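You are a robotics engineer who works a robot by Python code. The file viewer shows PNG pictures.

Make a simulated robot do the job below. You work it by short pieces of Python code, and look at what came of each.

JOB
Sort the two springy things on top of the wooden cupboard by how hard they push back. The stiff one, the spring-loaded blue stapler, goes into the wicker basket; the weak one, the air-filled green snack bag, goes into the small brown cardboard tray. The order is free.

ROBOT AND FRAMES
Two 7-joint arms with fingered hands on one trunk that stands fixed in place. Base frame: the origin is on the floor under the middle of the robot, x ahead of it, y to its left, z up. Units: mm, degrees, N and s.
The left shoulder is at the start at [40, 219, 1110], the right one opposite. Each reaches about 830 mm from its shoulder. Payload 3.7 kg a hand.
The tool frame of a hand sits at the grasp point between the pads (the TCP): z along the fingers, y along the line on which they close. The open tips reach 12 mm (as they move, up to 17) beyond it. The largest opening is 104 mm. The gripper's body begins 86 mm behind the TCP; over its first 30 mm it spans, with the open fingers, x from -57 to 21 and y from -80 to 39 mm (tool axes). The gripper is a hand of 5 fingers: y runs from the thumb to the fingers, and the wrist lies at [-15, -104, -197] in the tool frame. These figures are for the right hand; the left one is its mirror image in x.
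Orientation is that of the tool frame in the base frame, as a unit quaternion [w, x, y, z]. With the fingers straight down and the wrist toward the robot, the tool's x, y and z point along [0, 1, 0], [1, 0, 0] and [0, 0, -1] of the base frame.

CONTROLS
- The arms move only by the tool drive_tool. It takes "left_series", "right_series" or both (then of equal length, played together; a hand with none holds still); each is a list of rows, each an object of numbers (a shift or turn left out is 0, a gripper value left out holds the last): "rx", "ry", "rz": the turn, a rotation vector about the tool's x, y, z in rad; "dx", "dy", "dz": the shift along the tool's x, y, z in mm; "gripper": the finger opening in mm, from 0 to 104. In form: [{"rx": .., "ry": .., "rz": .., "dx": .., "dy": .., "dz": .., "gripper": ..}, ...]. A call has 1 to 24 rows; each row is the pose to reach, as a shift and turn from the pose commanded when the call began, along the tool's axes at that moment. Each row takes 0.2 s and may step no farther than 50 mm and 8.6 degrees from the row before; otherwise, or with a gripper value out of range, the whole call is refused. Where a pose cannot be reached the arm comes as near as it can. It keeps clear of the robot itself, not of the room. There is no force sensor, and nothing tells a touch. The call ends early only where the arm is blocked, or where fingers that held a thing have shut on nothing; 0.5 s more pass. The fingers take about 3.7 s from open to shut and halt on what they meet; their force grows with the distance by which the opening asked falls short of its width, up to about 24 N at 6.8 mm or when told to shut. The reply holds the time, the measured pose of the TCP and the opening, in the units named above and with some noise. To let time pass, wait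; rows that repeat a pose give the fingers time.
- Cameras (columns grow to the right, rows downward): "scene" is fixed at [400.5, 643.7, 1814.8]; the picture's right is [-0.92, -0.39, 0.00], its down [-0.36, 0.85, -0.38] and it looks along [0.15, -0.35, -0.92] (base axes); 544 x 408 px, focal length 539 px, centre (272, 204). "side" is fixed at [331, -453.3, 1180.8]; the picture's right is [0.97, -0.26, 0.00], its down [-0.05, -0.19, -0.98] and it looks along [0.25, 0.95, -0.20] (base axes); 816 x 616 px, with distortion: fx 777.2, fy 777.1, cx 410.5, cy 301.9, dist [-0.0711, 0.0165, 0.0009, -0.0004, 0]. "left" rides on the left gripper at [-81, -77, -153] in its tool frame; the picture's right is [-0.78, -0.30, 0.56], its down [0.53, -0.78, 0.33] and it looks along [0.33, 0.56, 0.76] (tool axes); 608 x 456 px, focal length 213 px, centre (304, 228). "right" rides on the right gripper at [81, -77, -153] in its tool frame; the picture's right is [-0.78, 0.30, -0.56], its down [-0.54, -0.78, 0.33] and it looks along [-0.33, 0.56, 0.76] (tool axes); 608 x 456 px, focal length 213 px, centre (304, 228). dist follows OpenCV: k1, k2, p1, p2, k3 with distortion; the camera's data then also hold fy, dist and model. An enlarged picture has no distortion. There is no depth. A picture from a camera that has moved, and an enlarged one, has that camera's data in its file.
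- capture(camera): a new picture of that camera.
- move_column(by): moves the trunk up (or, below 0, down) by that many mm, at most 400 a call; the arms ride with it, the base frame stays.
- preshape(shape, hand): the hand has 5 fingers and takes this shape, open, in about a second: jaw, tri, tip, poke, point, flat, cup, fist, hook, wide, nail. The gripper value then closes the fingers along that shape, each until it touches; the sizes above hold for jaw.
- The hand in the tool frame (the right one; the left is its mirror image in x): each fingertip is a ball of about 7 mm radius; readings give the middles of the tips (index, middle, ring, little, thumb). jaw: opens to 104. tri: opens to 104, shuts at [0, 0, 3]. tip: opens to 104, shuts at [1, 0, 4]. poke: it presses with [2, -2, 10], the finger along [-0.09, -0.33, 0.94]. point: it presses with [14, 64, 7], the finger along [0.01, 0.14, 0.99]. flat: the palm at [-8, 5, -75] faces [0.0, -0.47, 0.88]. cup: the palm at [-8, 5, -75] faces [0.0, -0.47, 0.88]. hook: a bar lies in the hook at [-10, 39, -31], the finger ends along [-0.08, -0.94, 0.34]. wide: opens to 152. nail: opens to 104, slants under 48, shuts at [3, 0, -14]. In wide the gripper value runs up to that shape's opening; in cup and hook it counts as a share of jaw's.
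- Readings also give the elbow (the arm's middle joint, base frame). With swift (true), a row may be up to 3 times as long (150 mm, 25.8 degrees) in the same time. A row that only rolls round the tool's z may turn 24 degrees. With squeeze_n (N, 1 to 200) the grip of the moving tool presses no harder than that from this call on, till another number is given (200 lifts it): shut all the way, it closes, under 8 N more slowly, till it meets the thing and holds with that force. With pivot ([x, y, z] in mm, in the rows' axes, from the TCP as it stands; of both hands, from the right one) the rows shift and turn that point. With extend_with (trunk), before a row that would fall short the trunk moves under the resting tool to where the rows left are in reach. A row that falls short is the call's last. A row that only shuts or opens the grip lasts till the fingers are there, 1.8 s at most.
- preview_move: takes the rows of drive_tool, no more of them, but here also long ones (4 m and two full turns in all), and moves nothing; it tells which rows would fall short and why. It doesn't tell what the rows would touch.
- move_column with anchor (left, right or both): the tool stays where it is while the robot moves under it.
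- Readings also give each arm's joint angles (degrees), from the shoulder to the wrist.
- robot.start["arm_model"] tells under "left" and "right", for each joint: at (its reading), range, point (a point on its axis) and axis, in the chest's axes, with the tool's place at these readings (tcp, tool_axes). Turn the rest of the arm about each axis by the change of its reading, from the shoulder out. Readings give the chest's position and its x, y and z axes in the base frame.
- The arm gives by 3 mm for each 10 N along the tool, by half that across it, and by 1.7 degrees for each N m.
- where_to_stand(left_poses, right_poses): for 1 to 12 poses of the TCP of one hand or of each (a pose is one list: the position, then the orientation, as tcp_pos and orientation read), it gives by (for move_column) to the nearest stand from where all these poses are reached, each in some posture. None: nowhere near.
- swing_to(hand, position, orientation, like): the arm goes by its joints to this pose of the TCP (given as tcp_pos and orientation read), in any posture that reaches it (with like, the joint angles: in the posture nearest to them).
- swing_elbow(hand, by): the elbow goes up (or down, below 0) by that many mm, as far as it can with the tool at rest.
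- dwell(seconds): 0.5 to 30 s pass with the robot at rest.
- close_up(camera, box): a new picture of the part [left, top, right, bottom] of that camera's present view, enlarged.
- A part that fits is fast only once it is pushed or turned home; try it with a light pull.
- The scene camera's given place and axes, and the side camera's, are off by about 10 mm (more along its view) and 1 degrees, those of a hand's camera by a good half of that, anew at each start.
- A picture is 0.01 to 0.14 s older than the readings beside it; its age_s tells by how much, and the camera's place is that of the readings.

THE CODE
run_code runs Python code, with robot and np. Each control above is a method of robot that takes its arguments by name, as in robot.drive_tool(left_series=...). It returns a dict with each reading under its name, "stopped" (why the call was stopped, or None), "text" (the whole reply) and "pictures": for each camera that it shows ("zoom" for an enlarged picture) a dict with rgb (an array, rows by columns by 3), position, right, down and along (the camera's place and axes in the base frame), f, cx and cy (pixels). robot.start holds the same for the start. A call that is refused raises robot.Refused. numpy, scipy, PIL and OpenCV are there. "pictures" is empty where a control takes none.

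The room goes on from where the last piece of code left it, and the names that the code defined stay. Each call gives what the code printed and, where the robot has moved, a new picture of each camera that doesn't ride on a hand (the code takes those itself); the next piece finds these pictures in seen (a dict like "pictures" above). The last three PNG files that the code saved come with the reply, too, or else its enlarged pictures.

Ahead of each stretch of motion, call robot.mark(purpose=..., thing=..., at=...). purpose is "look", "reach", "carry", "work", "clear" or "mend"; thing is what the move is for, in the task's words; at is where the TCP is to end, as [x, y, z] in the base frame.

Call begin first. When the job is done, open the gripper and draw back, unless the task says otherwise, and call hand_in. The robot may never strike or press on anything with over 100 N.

Request:
begin()

```text
The code runs in /workdir/runs/start0.
clock: 0.0
left_tcp_pos: [351.6, 379.4, 1220.1]
left_orientation: [0.0, 0.706, 0.708, -0.001]
left_opening: 103.7
left_shape: jaw
left_fingertips: [[-5.9, 58.0, 3.0], [11.1, 58.7, 4.0], [28.1, 60.3, -0.1], [43.1, 56.8, -18.3], [0.2, -59.1, 2.0]]
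left_joint angles: [12.2, 116.2, 30.2, 103.2, 113.6, -87.4, 25.0]
left_elbow: [27.9, 500.2, 1261.5]
right_tcp_pos: [356.0, 60.2, 1161.9]
right_orientation: [0.001, 0.707, 0.707, -0.001]
right_opening: 103.6
right_shape: jaw
right_fingertips: [[5.9, 57.1, 2.6], [-10.2, 58.5, 3.6], [-28.1, 58.9, 0.3], [-43.4, 57.2, -19.2], [0.9, -58.6, 2.1]]
right_joint angles: [140.4, 9.4, -90.5, 101.1, -76.7, 89.1, -88.4]
right_elbow: [241.3, -249.9, 1353.6]
trunk travel left (down, up): [-347.0, 124.0]
chest position: [-0.6, 3.5, 1109.3]
chest axes: [[1.0, 0.0004, -0.0004], [-0.0004, 1.0, -0.002], [0.0004, 0.002, 1.0]]
at 0 s; pictures: scene, side
```

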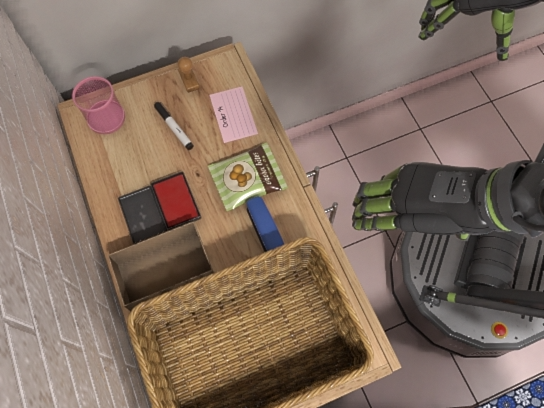

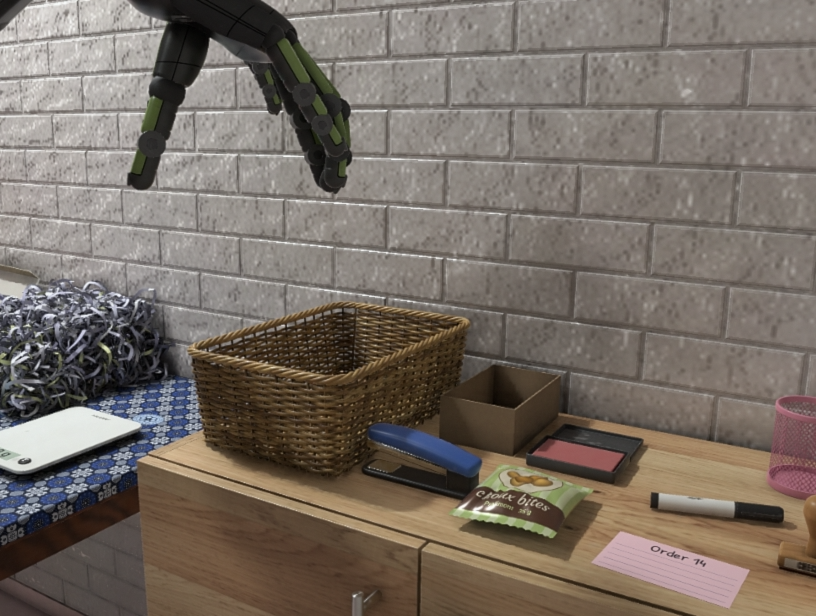

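```python
import json
print({k:(v if k not in ('pictures','text') else None) for k,v in robot.start.items()})
for k,p in robot.start['pictures'].items():
    print(k,{a:b for a,b in p.items() if a!='rgb'})
from PIL import Image
z1=robot.close_up(camera='scene',box=[180,120,340,280])
z2=robot.close_up(camera='side',box=[340,380,620,570])
z3=robot.close_up(camera='scene',box=[80,190,240,330])
for i,z in enumerate([z1,z2,z3]):
    p=z['pictures']['zoom']; print({a:b for a,b in p.items() if a!='rgb'},p['rgb'].shape)
    Image.fromarray(p['rgb']).save(f'z{i}.png')
```

```text
{'stopped': None, 'text': None, 'clock': 0.0, 'left_tcp_pos': [351.6, 379.4, 1220.1], 'left_orientation': [0.0, 0.706, 0.708, -0.001], 'left_opening': 103.7, 'left_shape': 'jaw', 'left_fingertips': [[-5.9, 58.0, 3.0], [11.1, 58.7, 4.0], [28.1, 60.3, -0.1], [43.1, 56.8, -18.3], [0.2, -59.1, 2.0]], 'left_joint angles': [12.2, 116.2, 30.2, 103.2, 113.6, -87.4, 25.0], 'left_elbow': [27.9, 500.2, 1261.5], 'right_tcp_pos': [356.0, 60.2, 1161.9], 'right_orientation': [0.001, 0.707, 0.707, -0.001], 'right_opening': 103.6, 'right_shape': 'jaw', 'right_fingertips': [[5.9, 57.1, 2.6], [-10.2, 58.5, 3.6], [-28.1, 58.9, 0.3], [-43.4, 57.2, -19.2], [0.9, -58.6, 2.1]], 'right_joint angles': [140.4, 9.4, -90.5, 101.1, -76.7, 89.1, -88.4], 'right_elbow': [241.3, -249.9, 1353.6], 'trunk travel left (down, up)': [-347.0, 124.0], 'chest position': [-0.6, 3.5, 1109.3], 'chest axes': [[1.0, 0.0004, -0.0004], [-0.0004, 1.0, -0.002], [0.0004, 0.002, 1.0]], 'pictures': None, 'arm_model': {'left': {'at': [12.24, 116.24, 30.16, 103.2, 113.64, -87.38, 24.99], 'range': [[-66.0, 170.0], [-23.0, 147.0], [-147.0, 147.0], [2.0, 144.0], [-164.0, 164.0], [-115.0, 115.0], [-172.0, 172.0]], 'point': [[39.5, 148.4, 0.9], [39.5, 216.9, 1.0],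 [30.6, 302.2, 42.3], [24.7, 496.7, 151.1], [96.7, 473.6, 210.0], [246.1, 389.6, 311.2], [279.3, 389.7, 267.3]], 'axis': [[0.0, -1.0, -0.002], [0.9772, -0.0004, 0.2125], [0.094, -0.8961, -0.4338], [0.6557, 0.3836, -0.6503], [-0.7508, 0.422, -0.5081], [-0.3358, -0.9063, -0.2565], [-0.6026, -0.0027, 0.7981]], 'slides': [False, False, False, False, False, False, False], 'tcp': [350.8, 375.2, 114.0], 'tool_axes': [[-0.0015, 1.0, 0.0022], [1.0, 0.0015, 0.0009], [0.0009, 0.0022, -1.0]]}, 'right': {'at': [140.39, 9.39, -90.49, 101.12, -76.71, 89.07, -88.4], 'range': [[-66.0, 170.0], [-23.0, 147.0], [-147.0, 147.0], [2.0, 144.0], [-164.0, 164.0], [-115.0, 115.0], [-172.0, 172.0]], 'point': [[39.5, -152.8, 0.3], [39.5, -221.3, 0.2], [99.4, -237.0, 72.5], [241.2, -253.8, 243.7], [252.7, -159.6, 256.6], [250.2, 39.4, 251.3], [283.3, 39.6, 207.4]], 'axis': [[0.0, -1.0, -0.002], [0.7707, 0.0013, -0.6372], [0.6287, -0.1646, 0.76], [-0.7698, 0.0072, 0.6383], [-0.0128, 0.9996, -0.0267], [-0.7981, -0.0263, -0.602], [0.6022, 0.0026, -0.7984]], 'slides': [False, False, False, False, False, False, False], 'tcp': [354.7, 55.1, 54.1], 'tool_axes': [[-0.0003, 1.0, 0.003], [1.0, 0.0003, 0.0004], [0.0004, 0.003, -1.0]]}}}
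scene {'position': array([ 400.5,  643.7, 1814.8]), 'right': array([-0.9208, -0.39  ,  0.    ]), 'down': array([-0.3604,  0.8508, -0.3824]), 'along': array([ 0.1491, -0.3521, -0.924 ]), 'f': 538.6, 'cx': 272.0, 'cy': 204.0, 'age_s': 0.081}
right {'position': array([ 280.4,  139.7, 1315.2]), 'right': array([ 0.2978, -0.7742,  0.5586]), 'down': array([-0.776 , -0.5371, -0.3306]), 'along': array([ 0.556 , -0.3349, -0.7608]), 'f': 212.9, 'cx': 304.0, 'cy': 228.0, 'age_s': 0.081}
left {'position': array([ 275.1,  298.8, 1373.1]), 'right': array([-0.2949, -0.7776, -0.5554]), 'down': array([-0.7774,  0.5331, -0.3337]), 'along': array([ 0.5555,  0.3334, -0.7618]), 'f': 212.9, 'cx': 304.0, 'cy': 228.0, 'age_s': 0.098}
side {'position': array([ 331. , -453.3, 1180.8]), 'right': array([ 0.966 , -0.2587,  0.    ]), 'down': array([-0.0519, -0.1936, -0.9797]), 'along': array([ 0.2535,  0.9463, -0.2005]), 'f': 777.2, 'cx': 410.5, 'cy': 301.9, 'fy': 777.1, 'dist': array([-0.0711,  0.0165,  0.0009, -0.0004,  0.    ]), 'model': 'radial', 'age_s': 0.103}
{'position': array([ 400.5,  643.7, 1814.8]), 'right': array([-0.9208, -0.39  ,  0.    ]), 'down': array([-0.3604,  0.8508, -0.3824]), 'along': array([ 0.1491, -0.3521, -0.924 ]), 'f': 1373.5, 'cx': 302.6, 'cy': 214.2, 'age_s': 0.081} (408, 544, 3)
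{'position': array([ 331. , -453.3, 1180.8]), 'right': array([ 0.966 , -0.2587,  0.    ]), 'down': array([-0.0519, -0.1936, -0.9797]), 'along': array([ 0.2535,  0.9463, -0.2005]), 'f': 2238.0, 'cx': 204.5, 'cy': -197.6, 'age_s': 0.103} (612, 816, 3)
{'position': array([ 400.5,  643.7, 1814.8]), 'right': array([-0.9208, -0.39  ,  0.    ]), 'down': array([-0.3604,  0.8508, -0.3824]), 'along': array([ 0.1491, -0.3521, -0.924 ]), 'f': 1569.7, 'cx': 598.4, 'cy': 40.8, 'age_s': 0.081} (408, 544, 3)
at 0 s; pictures: z0.png, z1.png, z2.png
```

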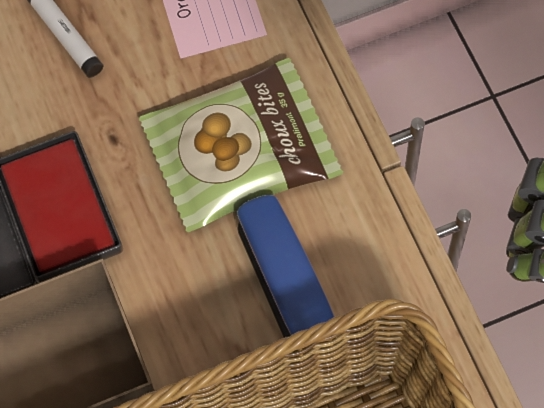

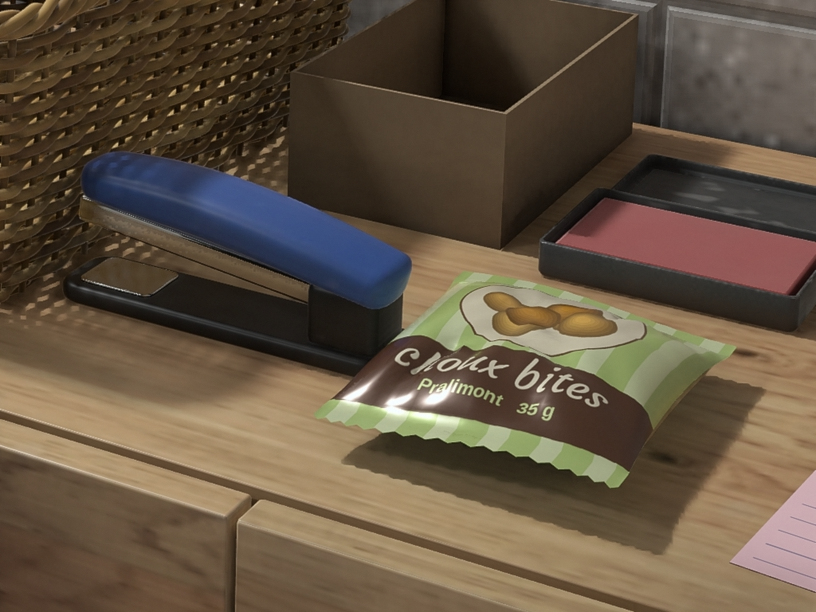

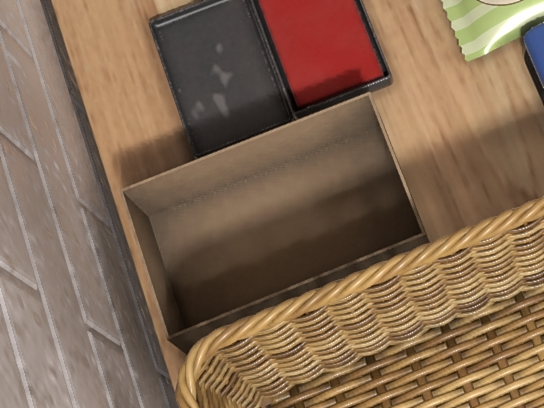

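```python
Z=[z['pictures']['zoom'] for z in (z1,z2,z3)]
S=robot.start['pictures']
Image.fromarray(S['right']['rgb']).resize((1216,912),Image.LANCZOS).save('r.png')
Image.fromarray(S['left']['rgb']).resize((1216,912),Image.LANCZOS).save('l.png')
Image.fromarray(S['scene']['rgb']).resize((1632,1224),Image.LANCZOS).save('s.png')
```

```text
at 0 s; pictures: r.png, l.png, s.png
```

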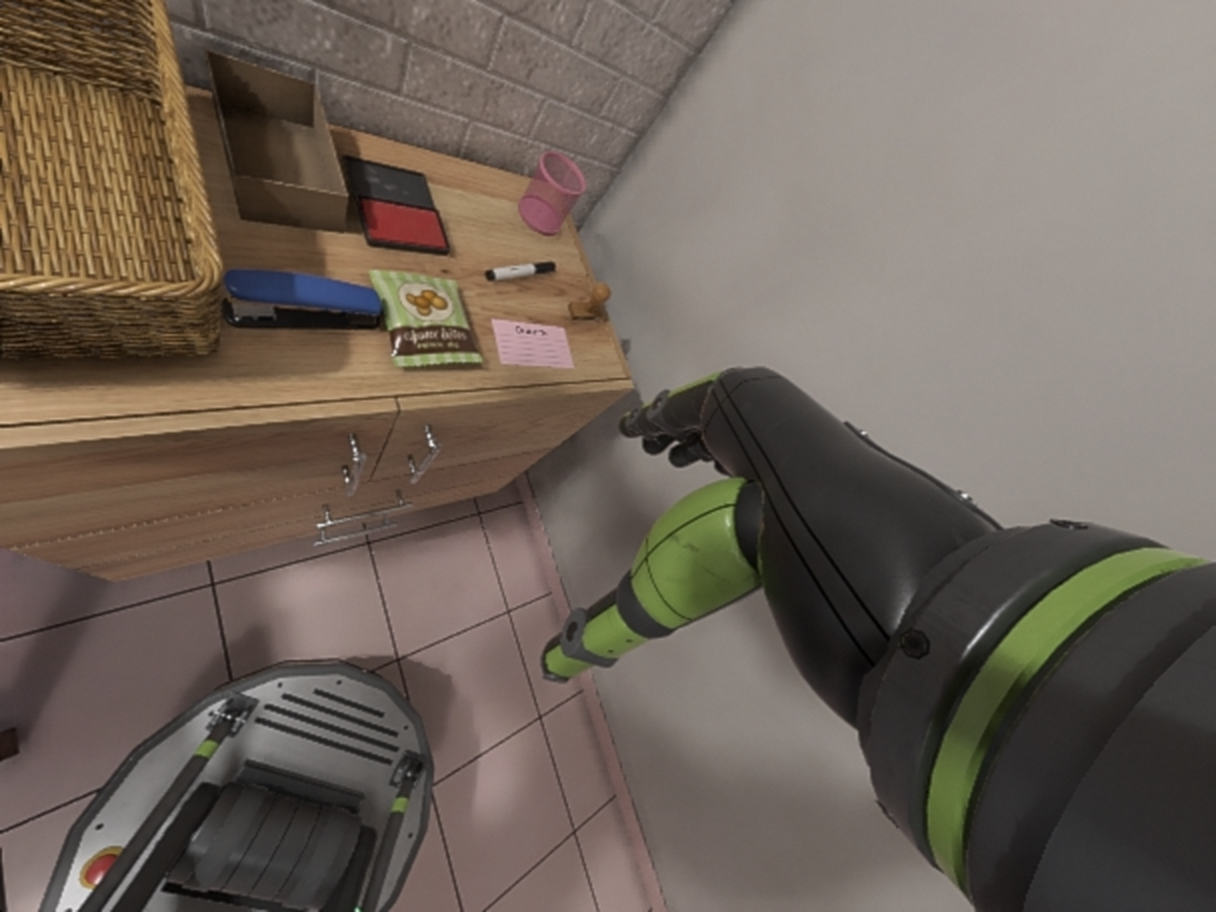

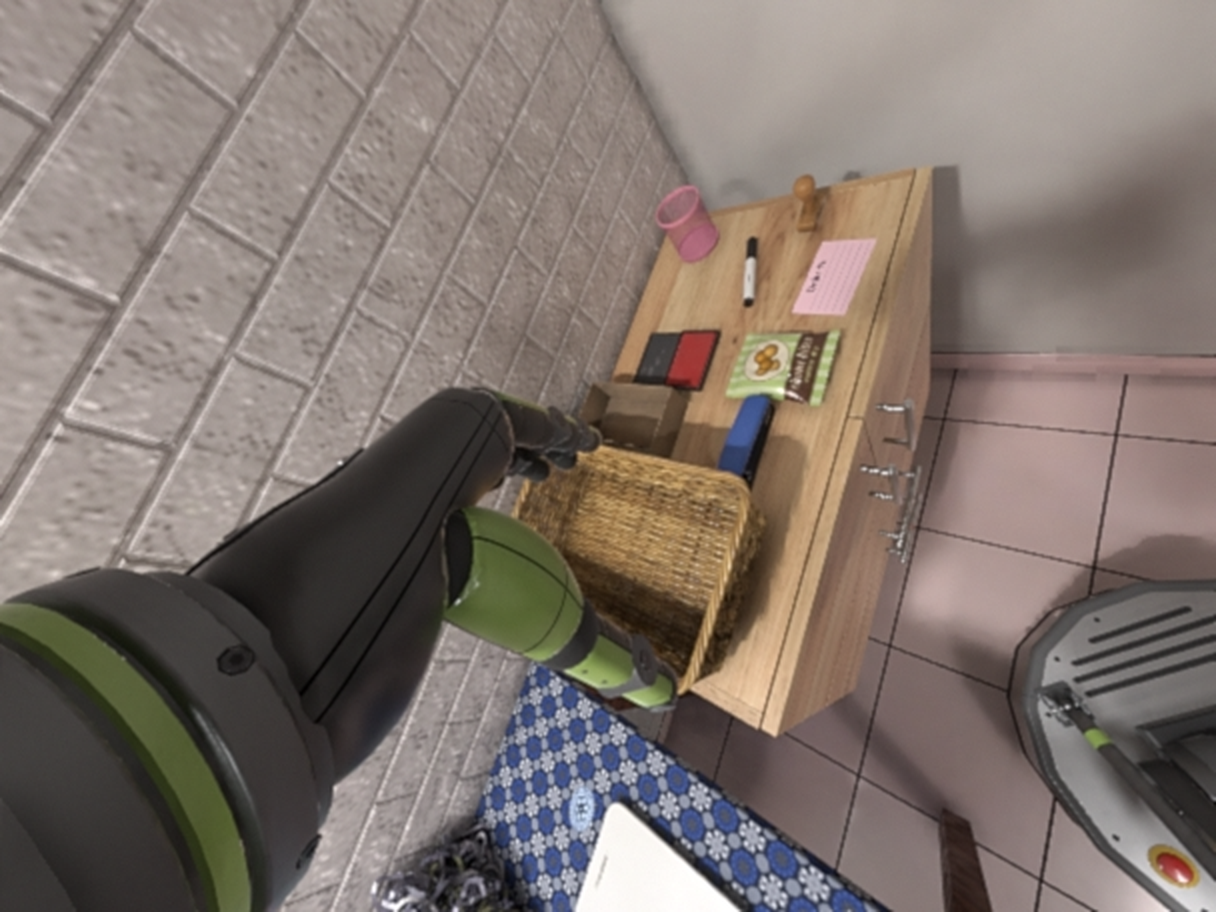

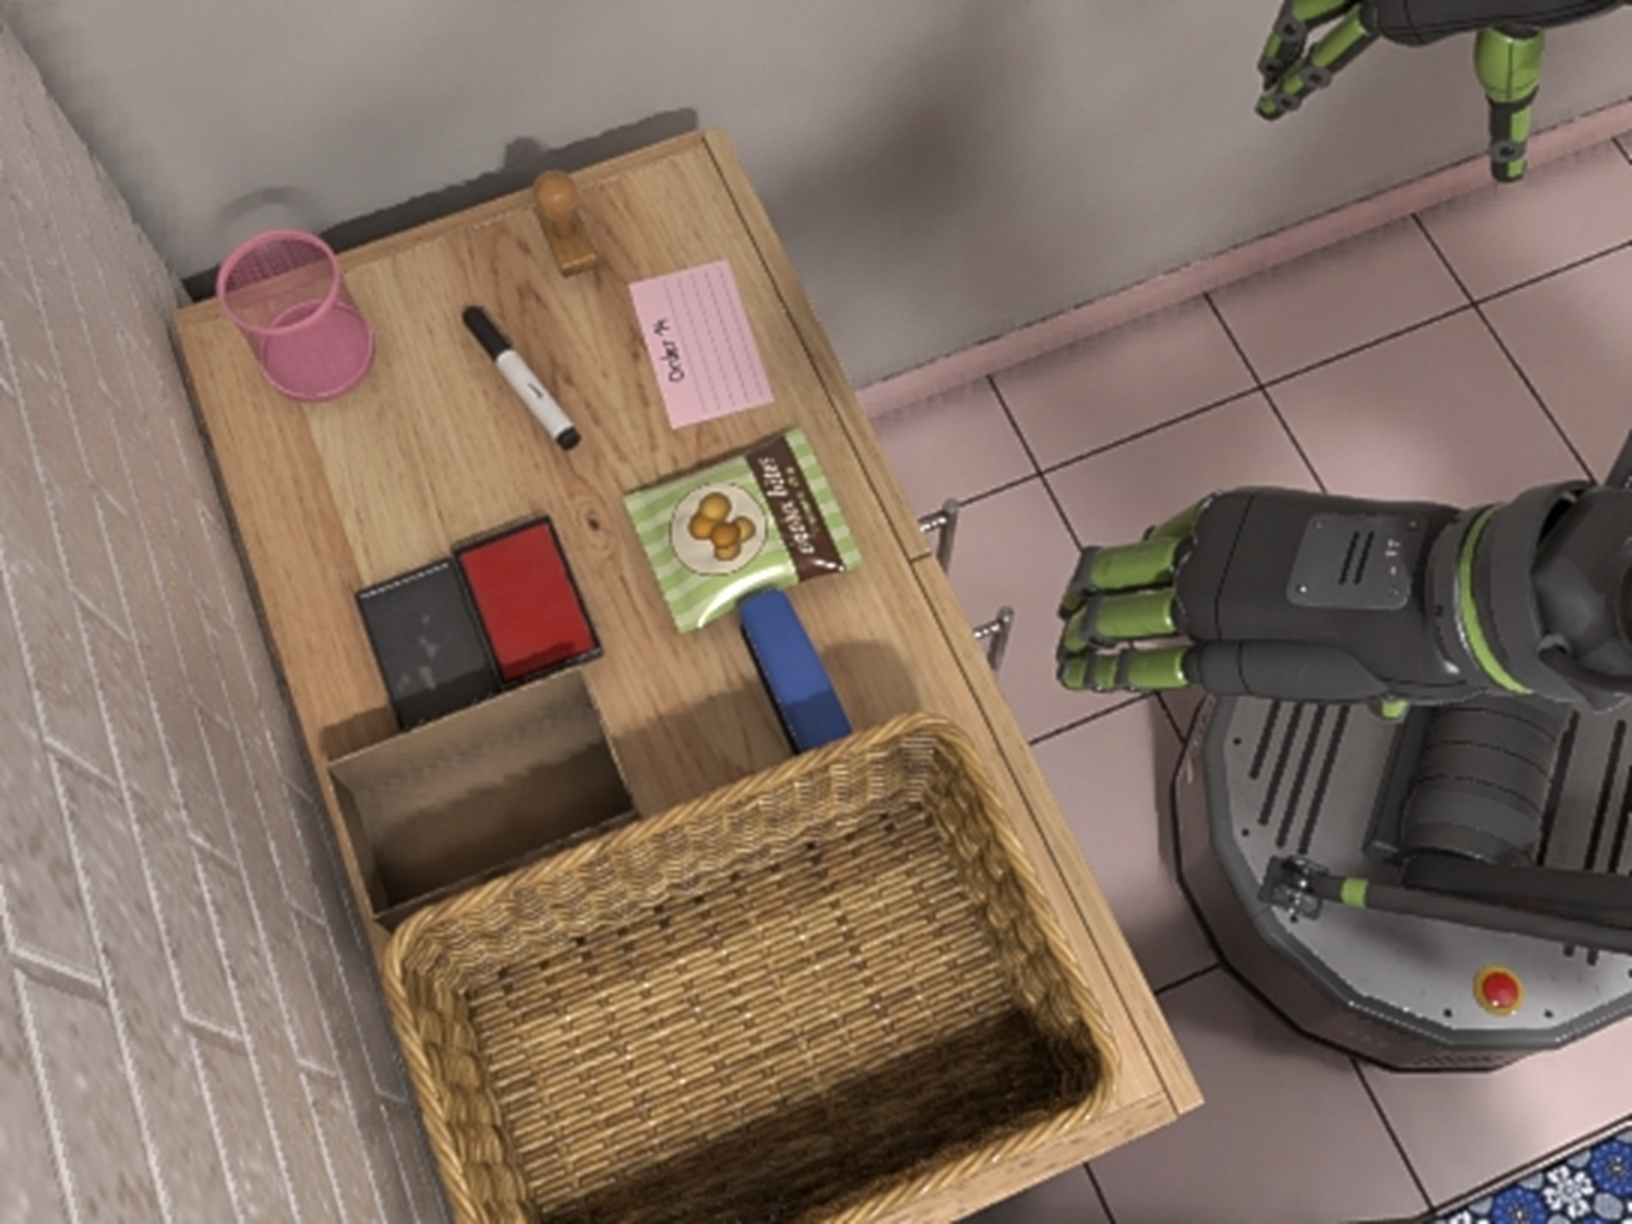

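```python
def zoom(cam,box,name=None,scale=1):
    z=robot.close_up(camera=cam,box=box)['pictures']['zoom']
    if name:
        im=Image.fromarray(z['rgb'])
        if scale!=1: im=im.resize((im.width*scale,im.height*scale),Image.LANCZOS)
        im.save(name)
    print(cam,z['rgb'].shape,z['f'],z['cx'],z['cy'])
    return z
zr=zoom('right',[90,15,310,195],'zr.png',2)
zl=zoom('left',[280,100,460,250],'zl.png',2)
zs=zoom('side',[420,340,816,616],'zs.png',2)
```

```text
right (456, 608, 3) 539.2 567.5 539.6
left (456, 608, 3) 647.1 103.4 389.1
side (612, 816, 3) 1553.4 -19.1 -38.4
at 0 s; pictures: zr.png, zl.png, zs.png
```

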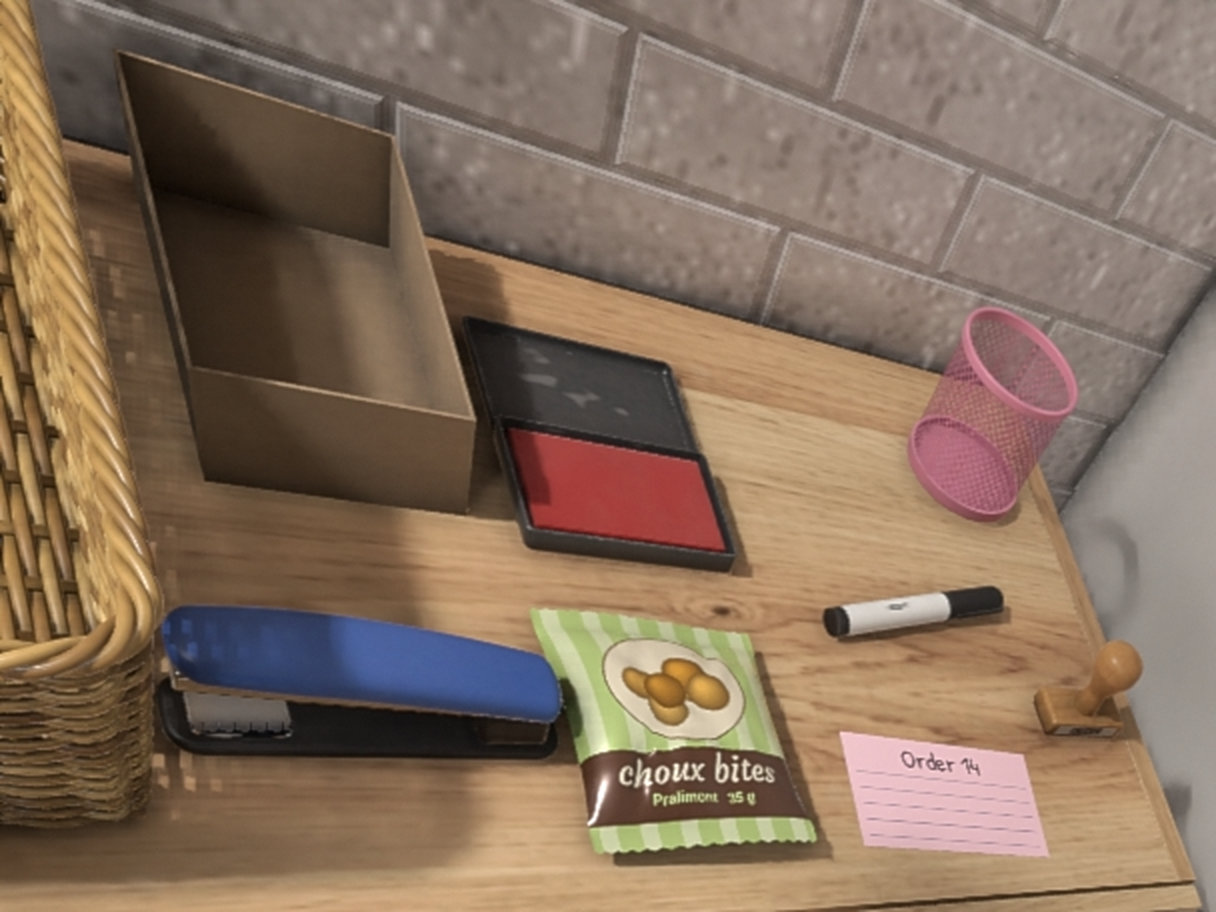

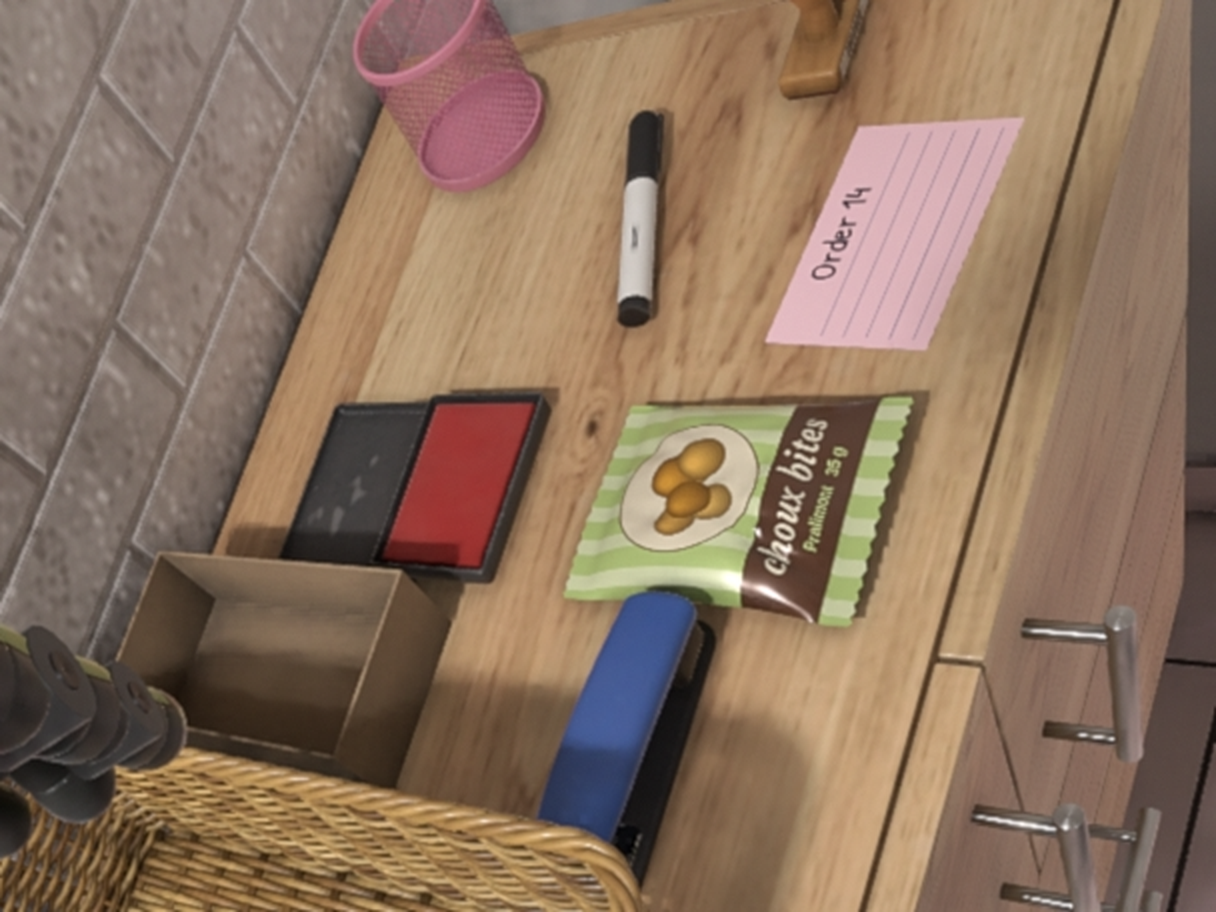

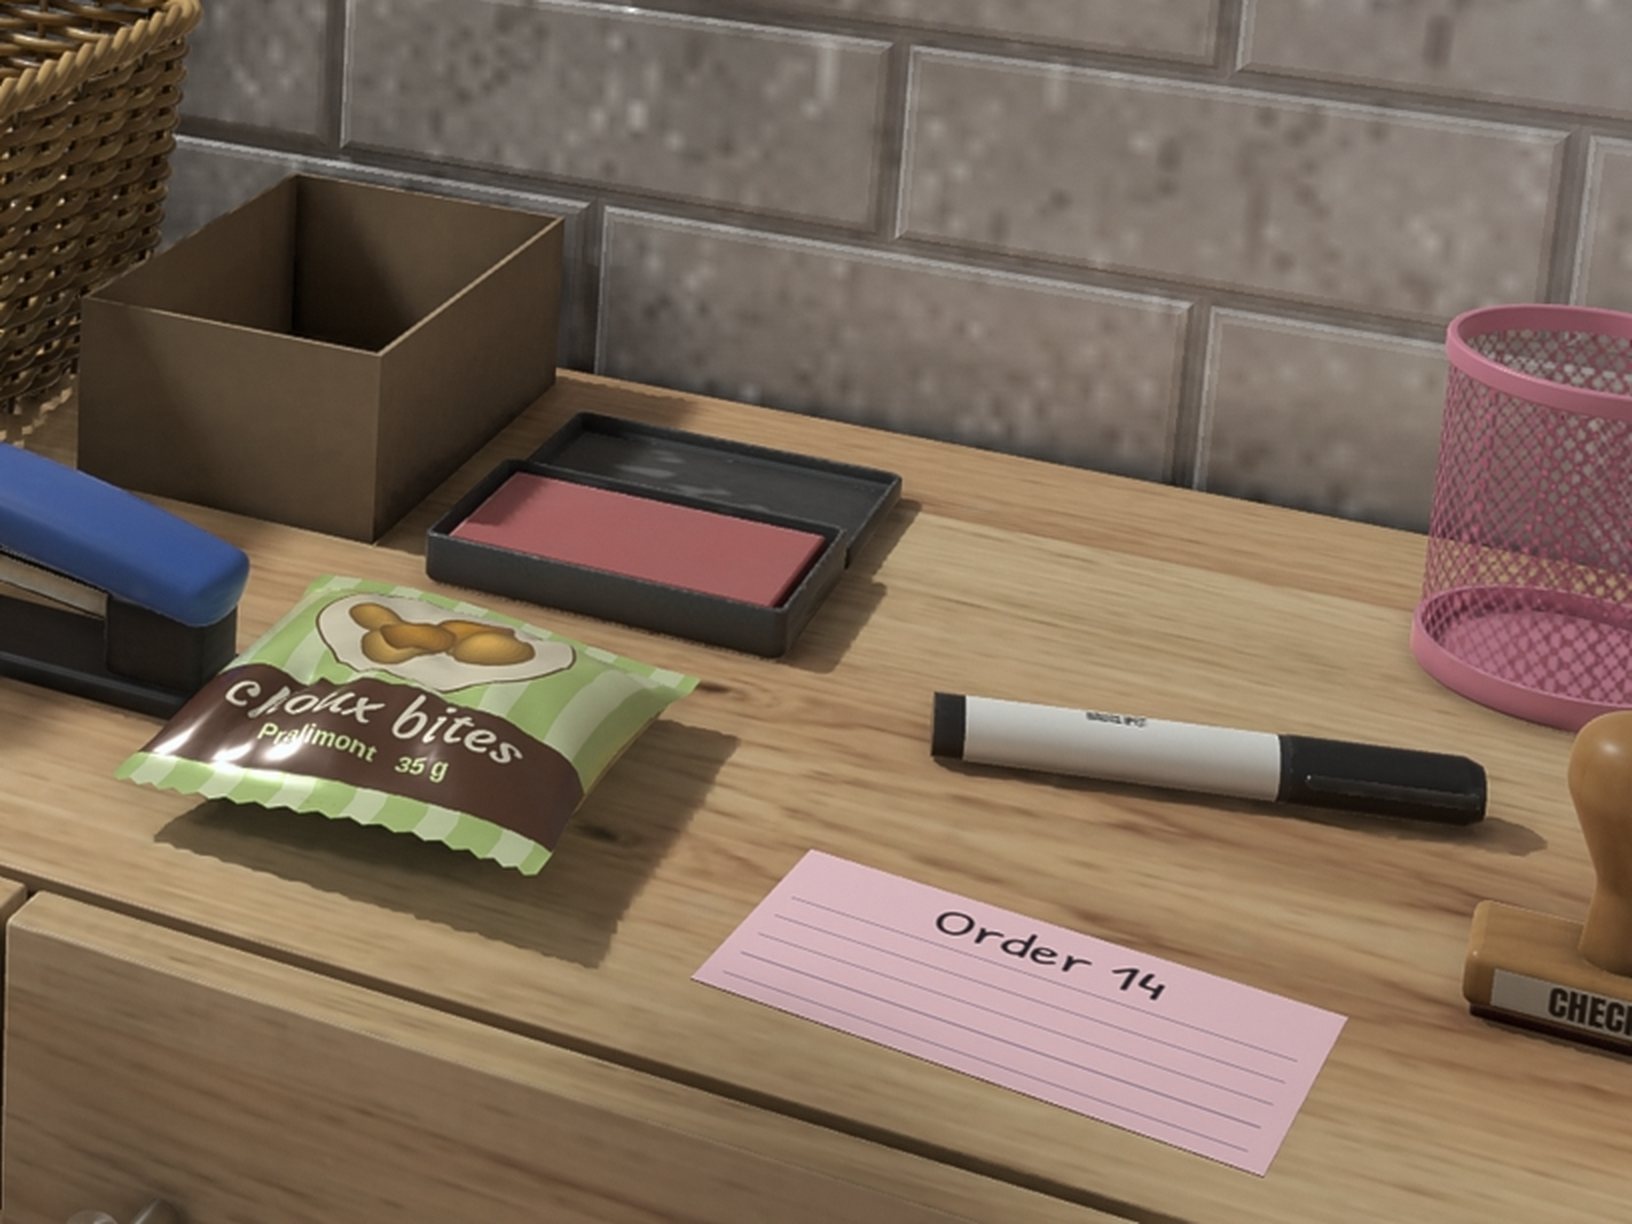

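```python
from scipy.spatial.transform import Rotation as Rot
from scipy.optimize import least_squares
import cv2
def camR(p): 
    M=np.array([p['right'],p['down'],p['along']]); u,s,vt=np.linalg.svd(M); return u@vt
corr={k:np.zeros(6) for k in ['scene','side','left','right']}
def proj(p,cam,X,c=None):
    c=corr[cam] if c is None else c
    X=np.atleast_2d(X)
    v=(X-p['position'])@camR(p).T
    v=Rot.from_rotvec(c[3:]).apply(v-c[:3])
    x=v[:,0]/v[:,2]; y=v[:,1]/v[:,2]
    if 'dist' in p:
        k1,k2,p1,p2,k3=p['dist']; r2=x*x+y*y; d=1+k1*r2+k2*r2**2
        x,y=x*d+2*p1*x*y+p2*(r2+2*x*x), y*d+p1*(r2+2*y*y)+2*p2*x*y
    return np.c_[x*p['f']+p['cx'],y*p['f']+p['cy']]
def ray(p,cam,uv):
    c=corr[cam]
    if 'dist' in p:
        K=np.array([[p['f'],0,p['cx']],[0,p['f'],p['cy']],[0,0,1]])
        x,y=cv2.undistortPoints(np.array([[uv]],float),K,np.array(p['dist']))[0,0]
    else: x,y=(uv[0]-p['cx'])/p['f'],(uv[1]-p['cy'])/p['f']
    d=Rot.from_rotvec(c[3:]).inv().apply([x,y,1.]); R=camR(p)
    d=R.T@d
    return p['position']+R.T@c[:3], d/np.linalg.norm(d)
V={'zr':(zr,'right',2),'zl':(zl,'left',2),'zs':(zs,'side',2),'s':(S['scene'],'scene',3),'side':(S['side'],'side',1),'r':(S['right'],'right',2),'l':(S['left'],'left',2),'z0':(Z[0],'scene',1),'z1':(Z[1],'side',1),'z2':(Z[2],'scene',1)}
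def vray(v,uv):
    p,cam,s=V[v]; return ray(p,cam,np.array(uv)/s)
def tri(o):
    A=np.zeros((3,3));b=np.zeros(3);rs=[]
    for v,uv in o.items():
        q,d=vray(v,uv); P=np.eye(3)-np.outer(d,d); A+=P;b+=P@q; rs.append((q,P))
    X=np.linalg.solve(A,b); return X,[round(np.linalg.norm(P@(X-q)),1) for q,P in rs]
def onz(v,uv,z):
    q,d=vray(v,uv); return q+d*(z-q[2])/d[2]
obs={
'cA':dict(zr=(839,731),zl=(766,342),zs=(811,849),s=(672,429)),
'cB':dict(zr=(1024,754),zl=(859,126),zs=(1348,1017),s=(629,284)),
'cC':dict(zr=(1049,856),zl=(1023,117),zs=(1266,1175),s=(725,260)),
'cD':dict(zr=(866,845),zl=(926,350),zs=(691,978),s=(774,402)),
'bFL':dict(zr=(530,609),zl=(565,597),zs=(318,575),s=(680,633)),
'bFR':dict(zr=(749,633),zl=(632,405),zs=(699,679),s=(623,495)),
'bNR':dict(zr=(818,841),zl=(913,397),zs=(537,876),s=(802,427)),
'bNL':dict(zr=(597,852),zl=(851,626),zs=(114,776),s=(862,565)),
'tNL':dict(zr=(191,368),zl=(335,757),zs=(84,296),z2=(426,235)),
'tNR':dict(zr=(475,419),zl=(401,570),zs=(380,354),z2=(369,93)),
'tFR':dict(zr=(394,135),zl=(158,553),zs=(564,217),z2=(124,189)),
'tFL':dict(zr=(118,51),zs=(297,175),z2=(169,337)),
'tbNR':dict(zr=(468,514),zl=(450,620),zs=(374,543)),
'knot':dict(zr=(722,610),zl=(591,427),zs=(712,689),s=(593,521)),
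'gap':dict(zl=(940,657),zs=(30,890),s=(913,560),r=(398,397)),
'cupNL':dict(l=(777,736),side=(137,460),s=(1203,1103)),
'cupNR':dict(l=(932,167),r=(633,388),s=(721,128)),
}
for k,o in obs.items(): 
    X,r=tri(o); print(k,X.round(1),r)
def qR(q): return Rot.from_quat([q[1],q[2],q[3],q[0]])
st=robot.start
for h in ['left','right']:
    tips=np.array(st[h+'_tcp_pos'])+qR(st[h+'_orientation']).apply(st[h+'_fingertips'])
    print(h,tips.round(0))
    for v in ['s','side',h[0]]:
        p,cam,s=V[v]; print(v,(proj(p,cam,tips)*s).round(0).tolist())
a=zoom('side',[100,40,380,220],'a.png',1)
b=zoom('scene',[400,0,530,80],'b.png',2)
c_=zoom('scene',[340,160,480,250],'c.png',2)
```

```text
cA [717.1 174.3 809.2] [np.float64(13.5), np.float64(9.0), np.float64(5.8), np.float64(6.7)]
cB [796.2  77.6 808.6] [np.float64(13.7), np.float64(9.2), np.float64(7.1), np.float64(6.4)]
cC [739.8  31.5 808. ] [np.float64(12.8), np.float64(8.8), np.float64(6.7), np.float64(6.8)]
cD [659.9 127.5 809.7] [np.float64(13.9), np.float64(9.6), np.float64(6.1), np.float64(7.8)]
bFL [643.5 317.5 828.8] [np.float64(14.9), np.float64(9.0), np.float64(5.2), np.float64(7.4)]
bFR [721.7 240.5 823.8] [np.float64(14.1), np.float64(9.6), np.float64(6.2), np.float64(6.4)]
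bNR [630.2 148.6 828. ] [np.float64(13.2), np.float64(10.2), np.float64(5.9), np.float64(8.8)]
bNL [553.3 225.8 824.2] [np.float64(14.5), np.float64(9.3), np.float64(5.2), np.float64(8.6)]
tNL [610.9 444.  871.5] [np.float64(15.8), np.float64(8.3), np.float64(3.1), np.float64(10.5)]
tNR [682.8 374.1 870.3] [np.float64(14.4), np.float64(8.5), np.float64(3.8), np.float64(8.0)]
tFR [797.8 490.1 869.2] [np.float64(15.8), np.float64(9.1), np.float64(3.4), np.float64(9.2)]
tFL [727.7 556.3 869.8] [np.float64(14.4), np.float64(2.5), np.float64(12.6)]
tbNR [689.9 376.6 806.8] [np.float64(13.8), np.float64(8.3), np.float64(6.4)]
knot [736.8 261.  809.6] [np.float64(13.9), np.float64(9.9), np.float64(6.0), np.float64(6.7)]
gap [526.2 204.1 810.2] [np.float64(10.1), np.float64(6.5), np.float64(10.4), np.float64(16.0)]
cupNL [235.4 468.1 813.9] [np.float64(7.8), np.float64(4.5), np.float64(9.7)]
cupNR [782.5 -70.6 819.4] [np.float64(10.5), np.float64(7.9), np.float64(3.1)]
left [[ 410.  374. 1217.]
 [ 410.  391. 1216.]
 [ 412.  408. 1220.]
 [ 408.  423. 1238.]
 [ 292.  379. 1218.]]
s [[1057.0, 601.0], [1041.0, 638.0], [1024.0, 669.0], [1025.0, 690.0], [1337.0, 721.0]]
side [[276.0, 108.0], [276.0, 110.0], [275.0, 107.0], [270.0, 90.0], [159.0, 107.0]]
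l [[586.0, 431.0], [563.0, 449.0], [534.0, 461.0], [489.0, 471.0], [658.0, 680.0]]
right [[ 413.   66. 1159.]
 [ 414.   50. 1158.]
 [ 415.   32. 1162.]
 [ 413.   17. 1181.]
 [ 297.   61. 1160.]]
s [[1242.0, 123.0], [1248.0, 100.0], [1259.0, 69.0], [1281.0, 21.0], [1471.0, 189.0]]
side [[328.0, 176.0], [334.0, 179.0], [339.0, 175.0], [340.0, 143.0], [146.0, 179.0]]
r [[626.0, 433.0], [649.0, 448.0], [678.0, 464.0], [725.0, 470.0], [550.0, 678.0]]
side (612, 816, 3) 2217.5 902.9 804.2
scene (408, 544, 3) 2253.9 -535.6 853.7
scene (408, 544, 3) 2092.9 -264.2 200.1
at 0 s; pictures: a.png, b.png, c.png
```

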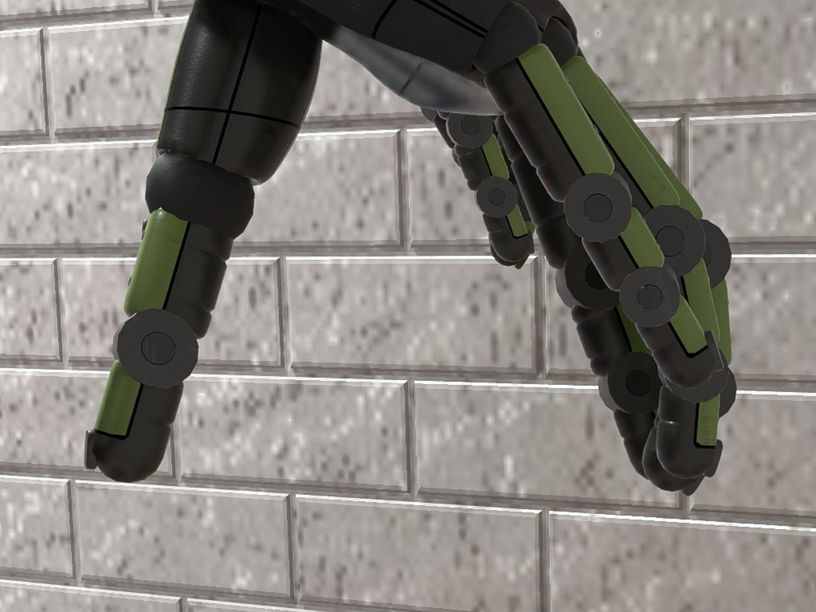

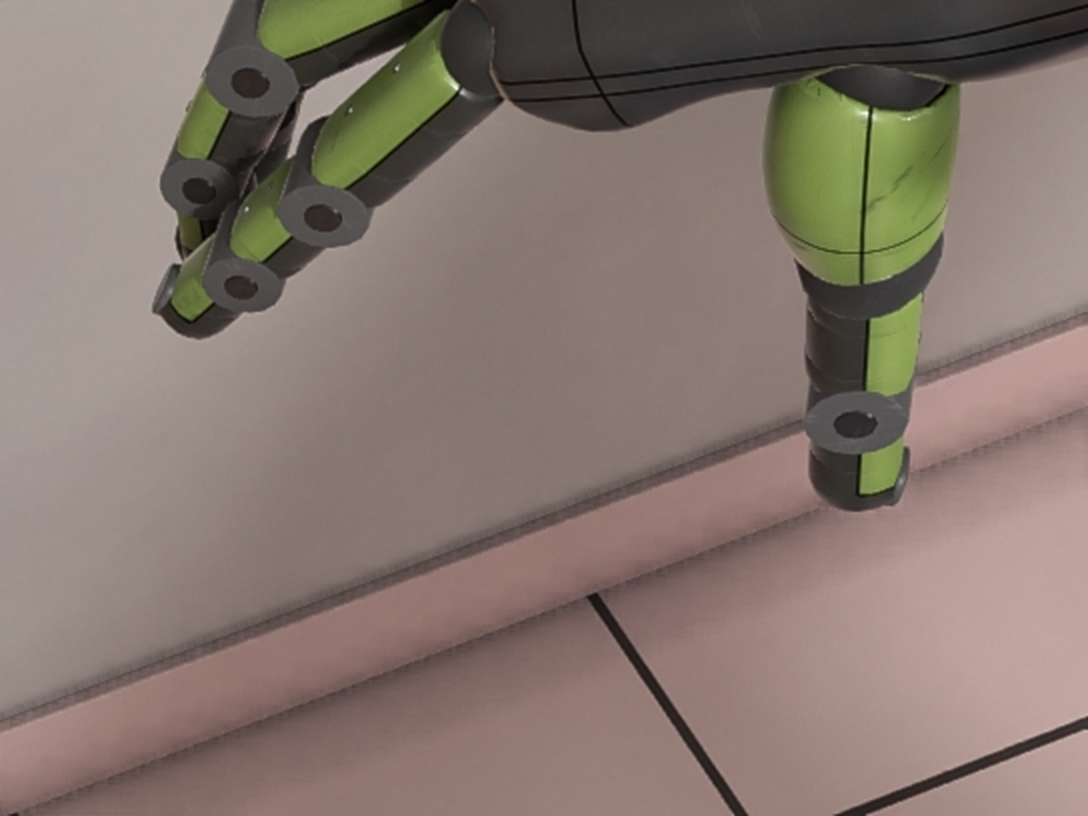

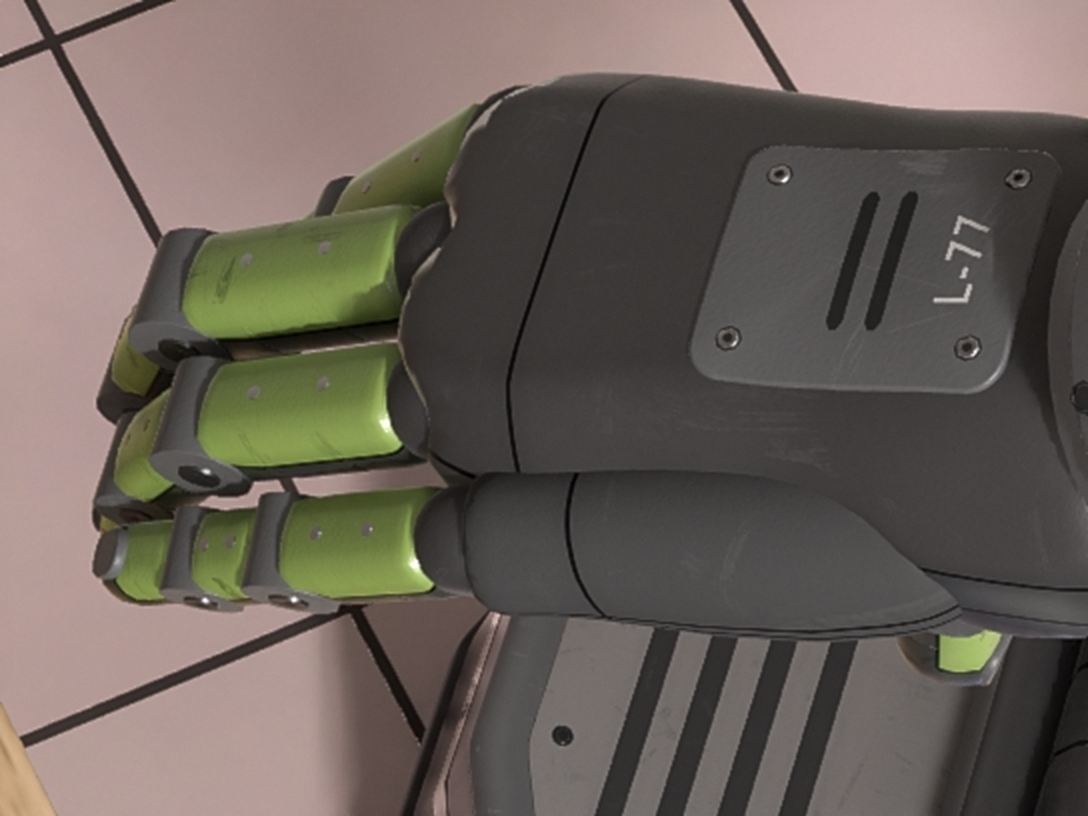

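```python
V.update(a=(a,'side',1),b=(b,'scene',2),c=(c_,'scene',2))
fr=zoom('right',[240,180,400,350],'fr.png',2)
fl=zoom('left',[220,190,380,360],'fl.png',2)
V.update(fr=(fr,'right',2),fl=(fl,'left',2))
bk=zoom('side',[130,270,500,510],'bk.png',2)
V.update(bk=(bk,'side',2))
```

```text
right (456, 608, 3) 571.0 261.1 128.8
left (456, 608, 3) 571.0 314.7 101.9
side (612, 816, 3) 1694.5 619.5 111.3
at 0 s; pictures: fr.png, fl.png, bk.png
```

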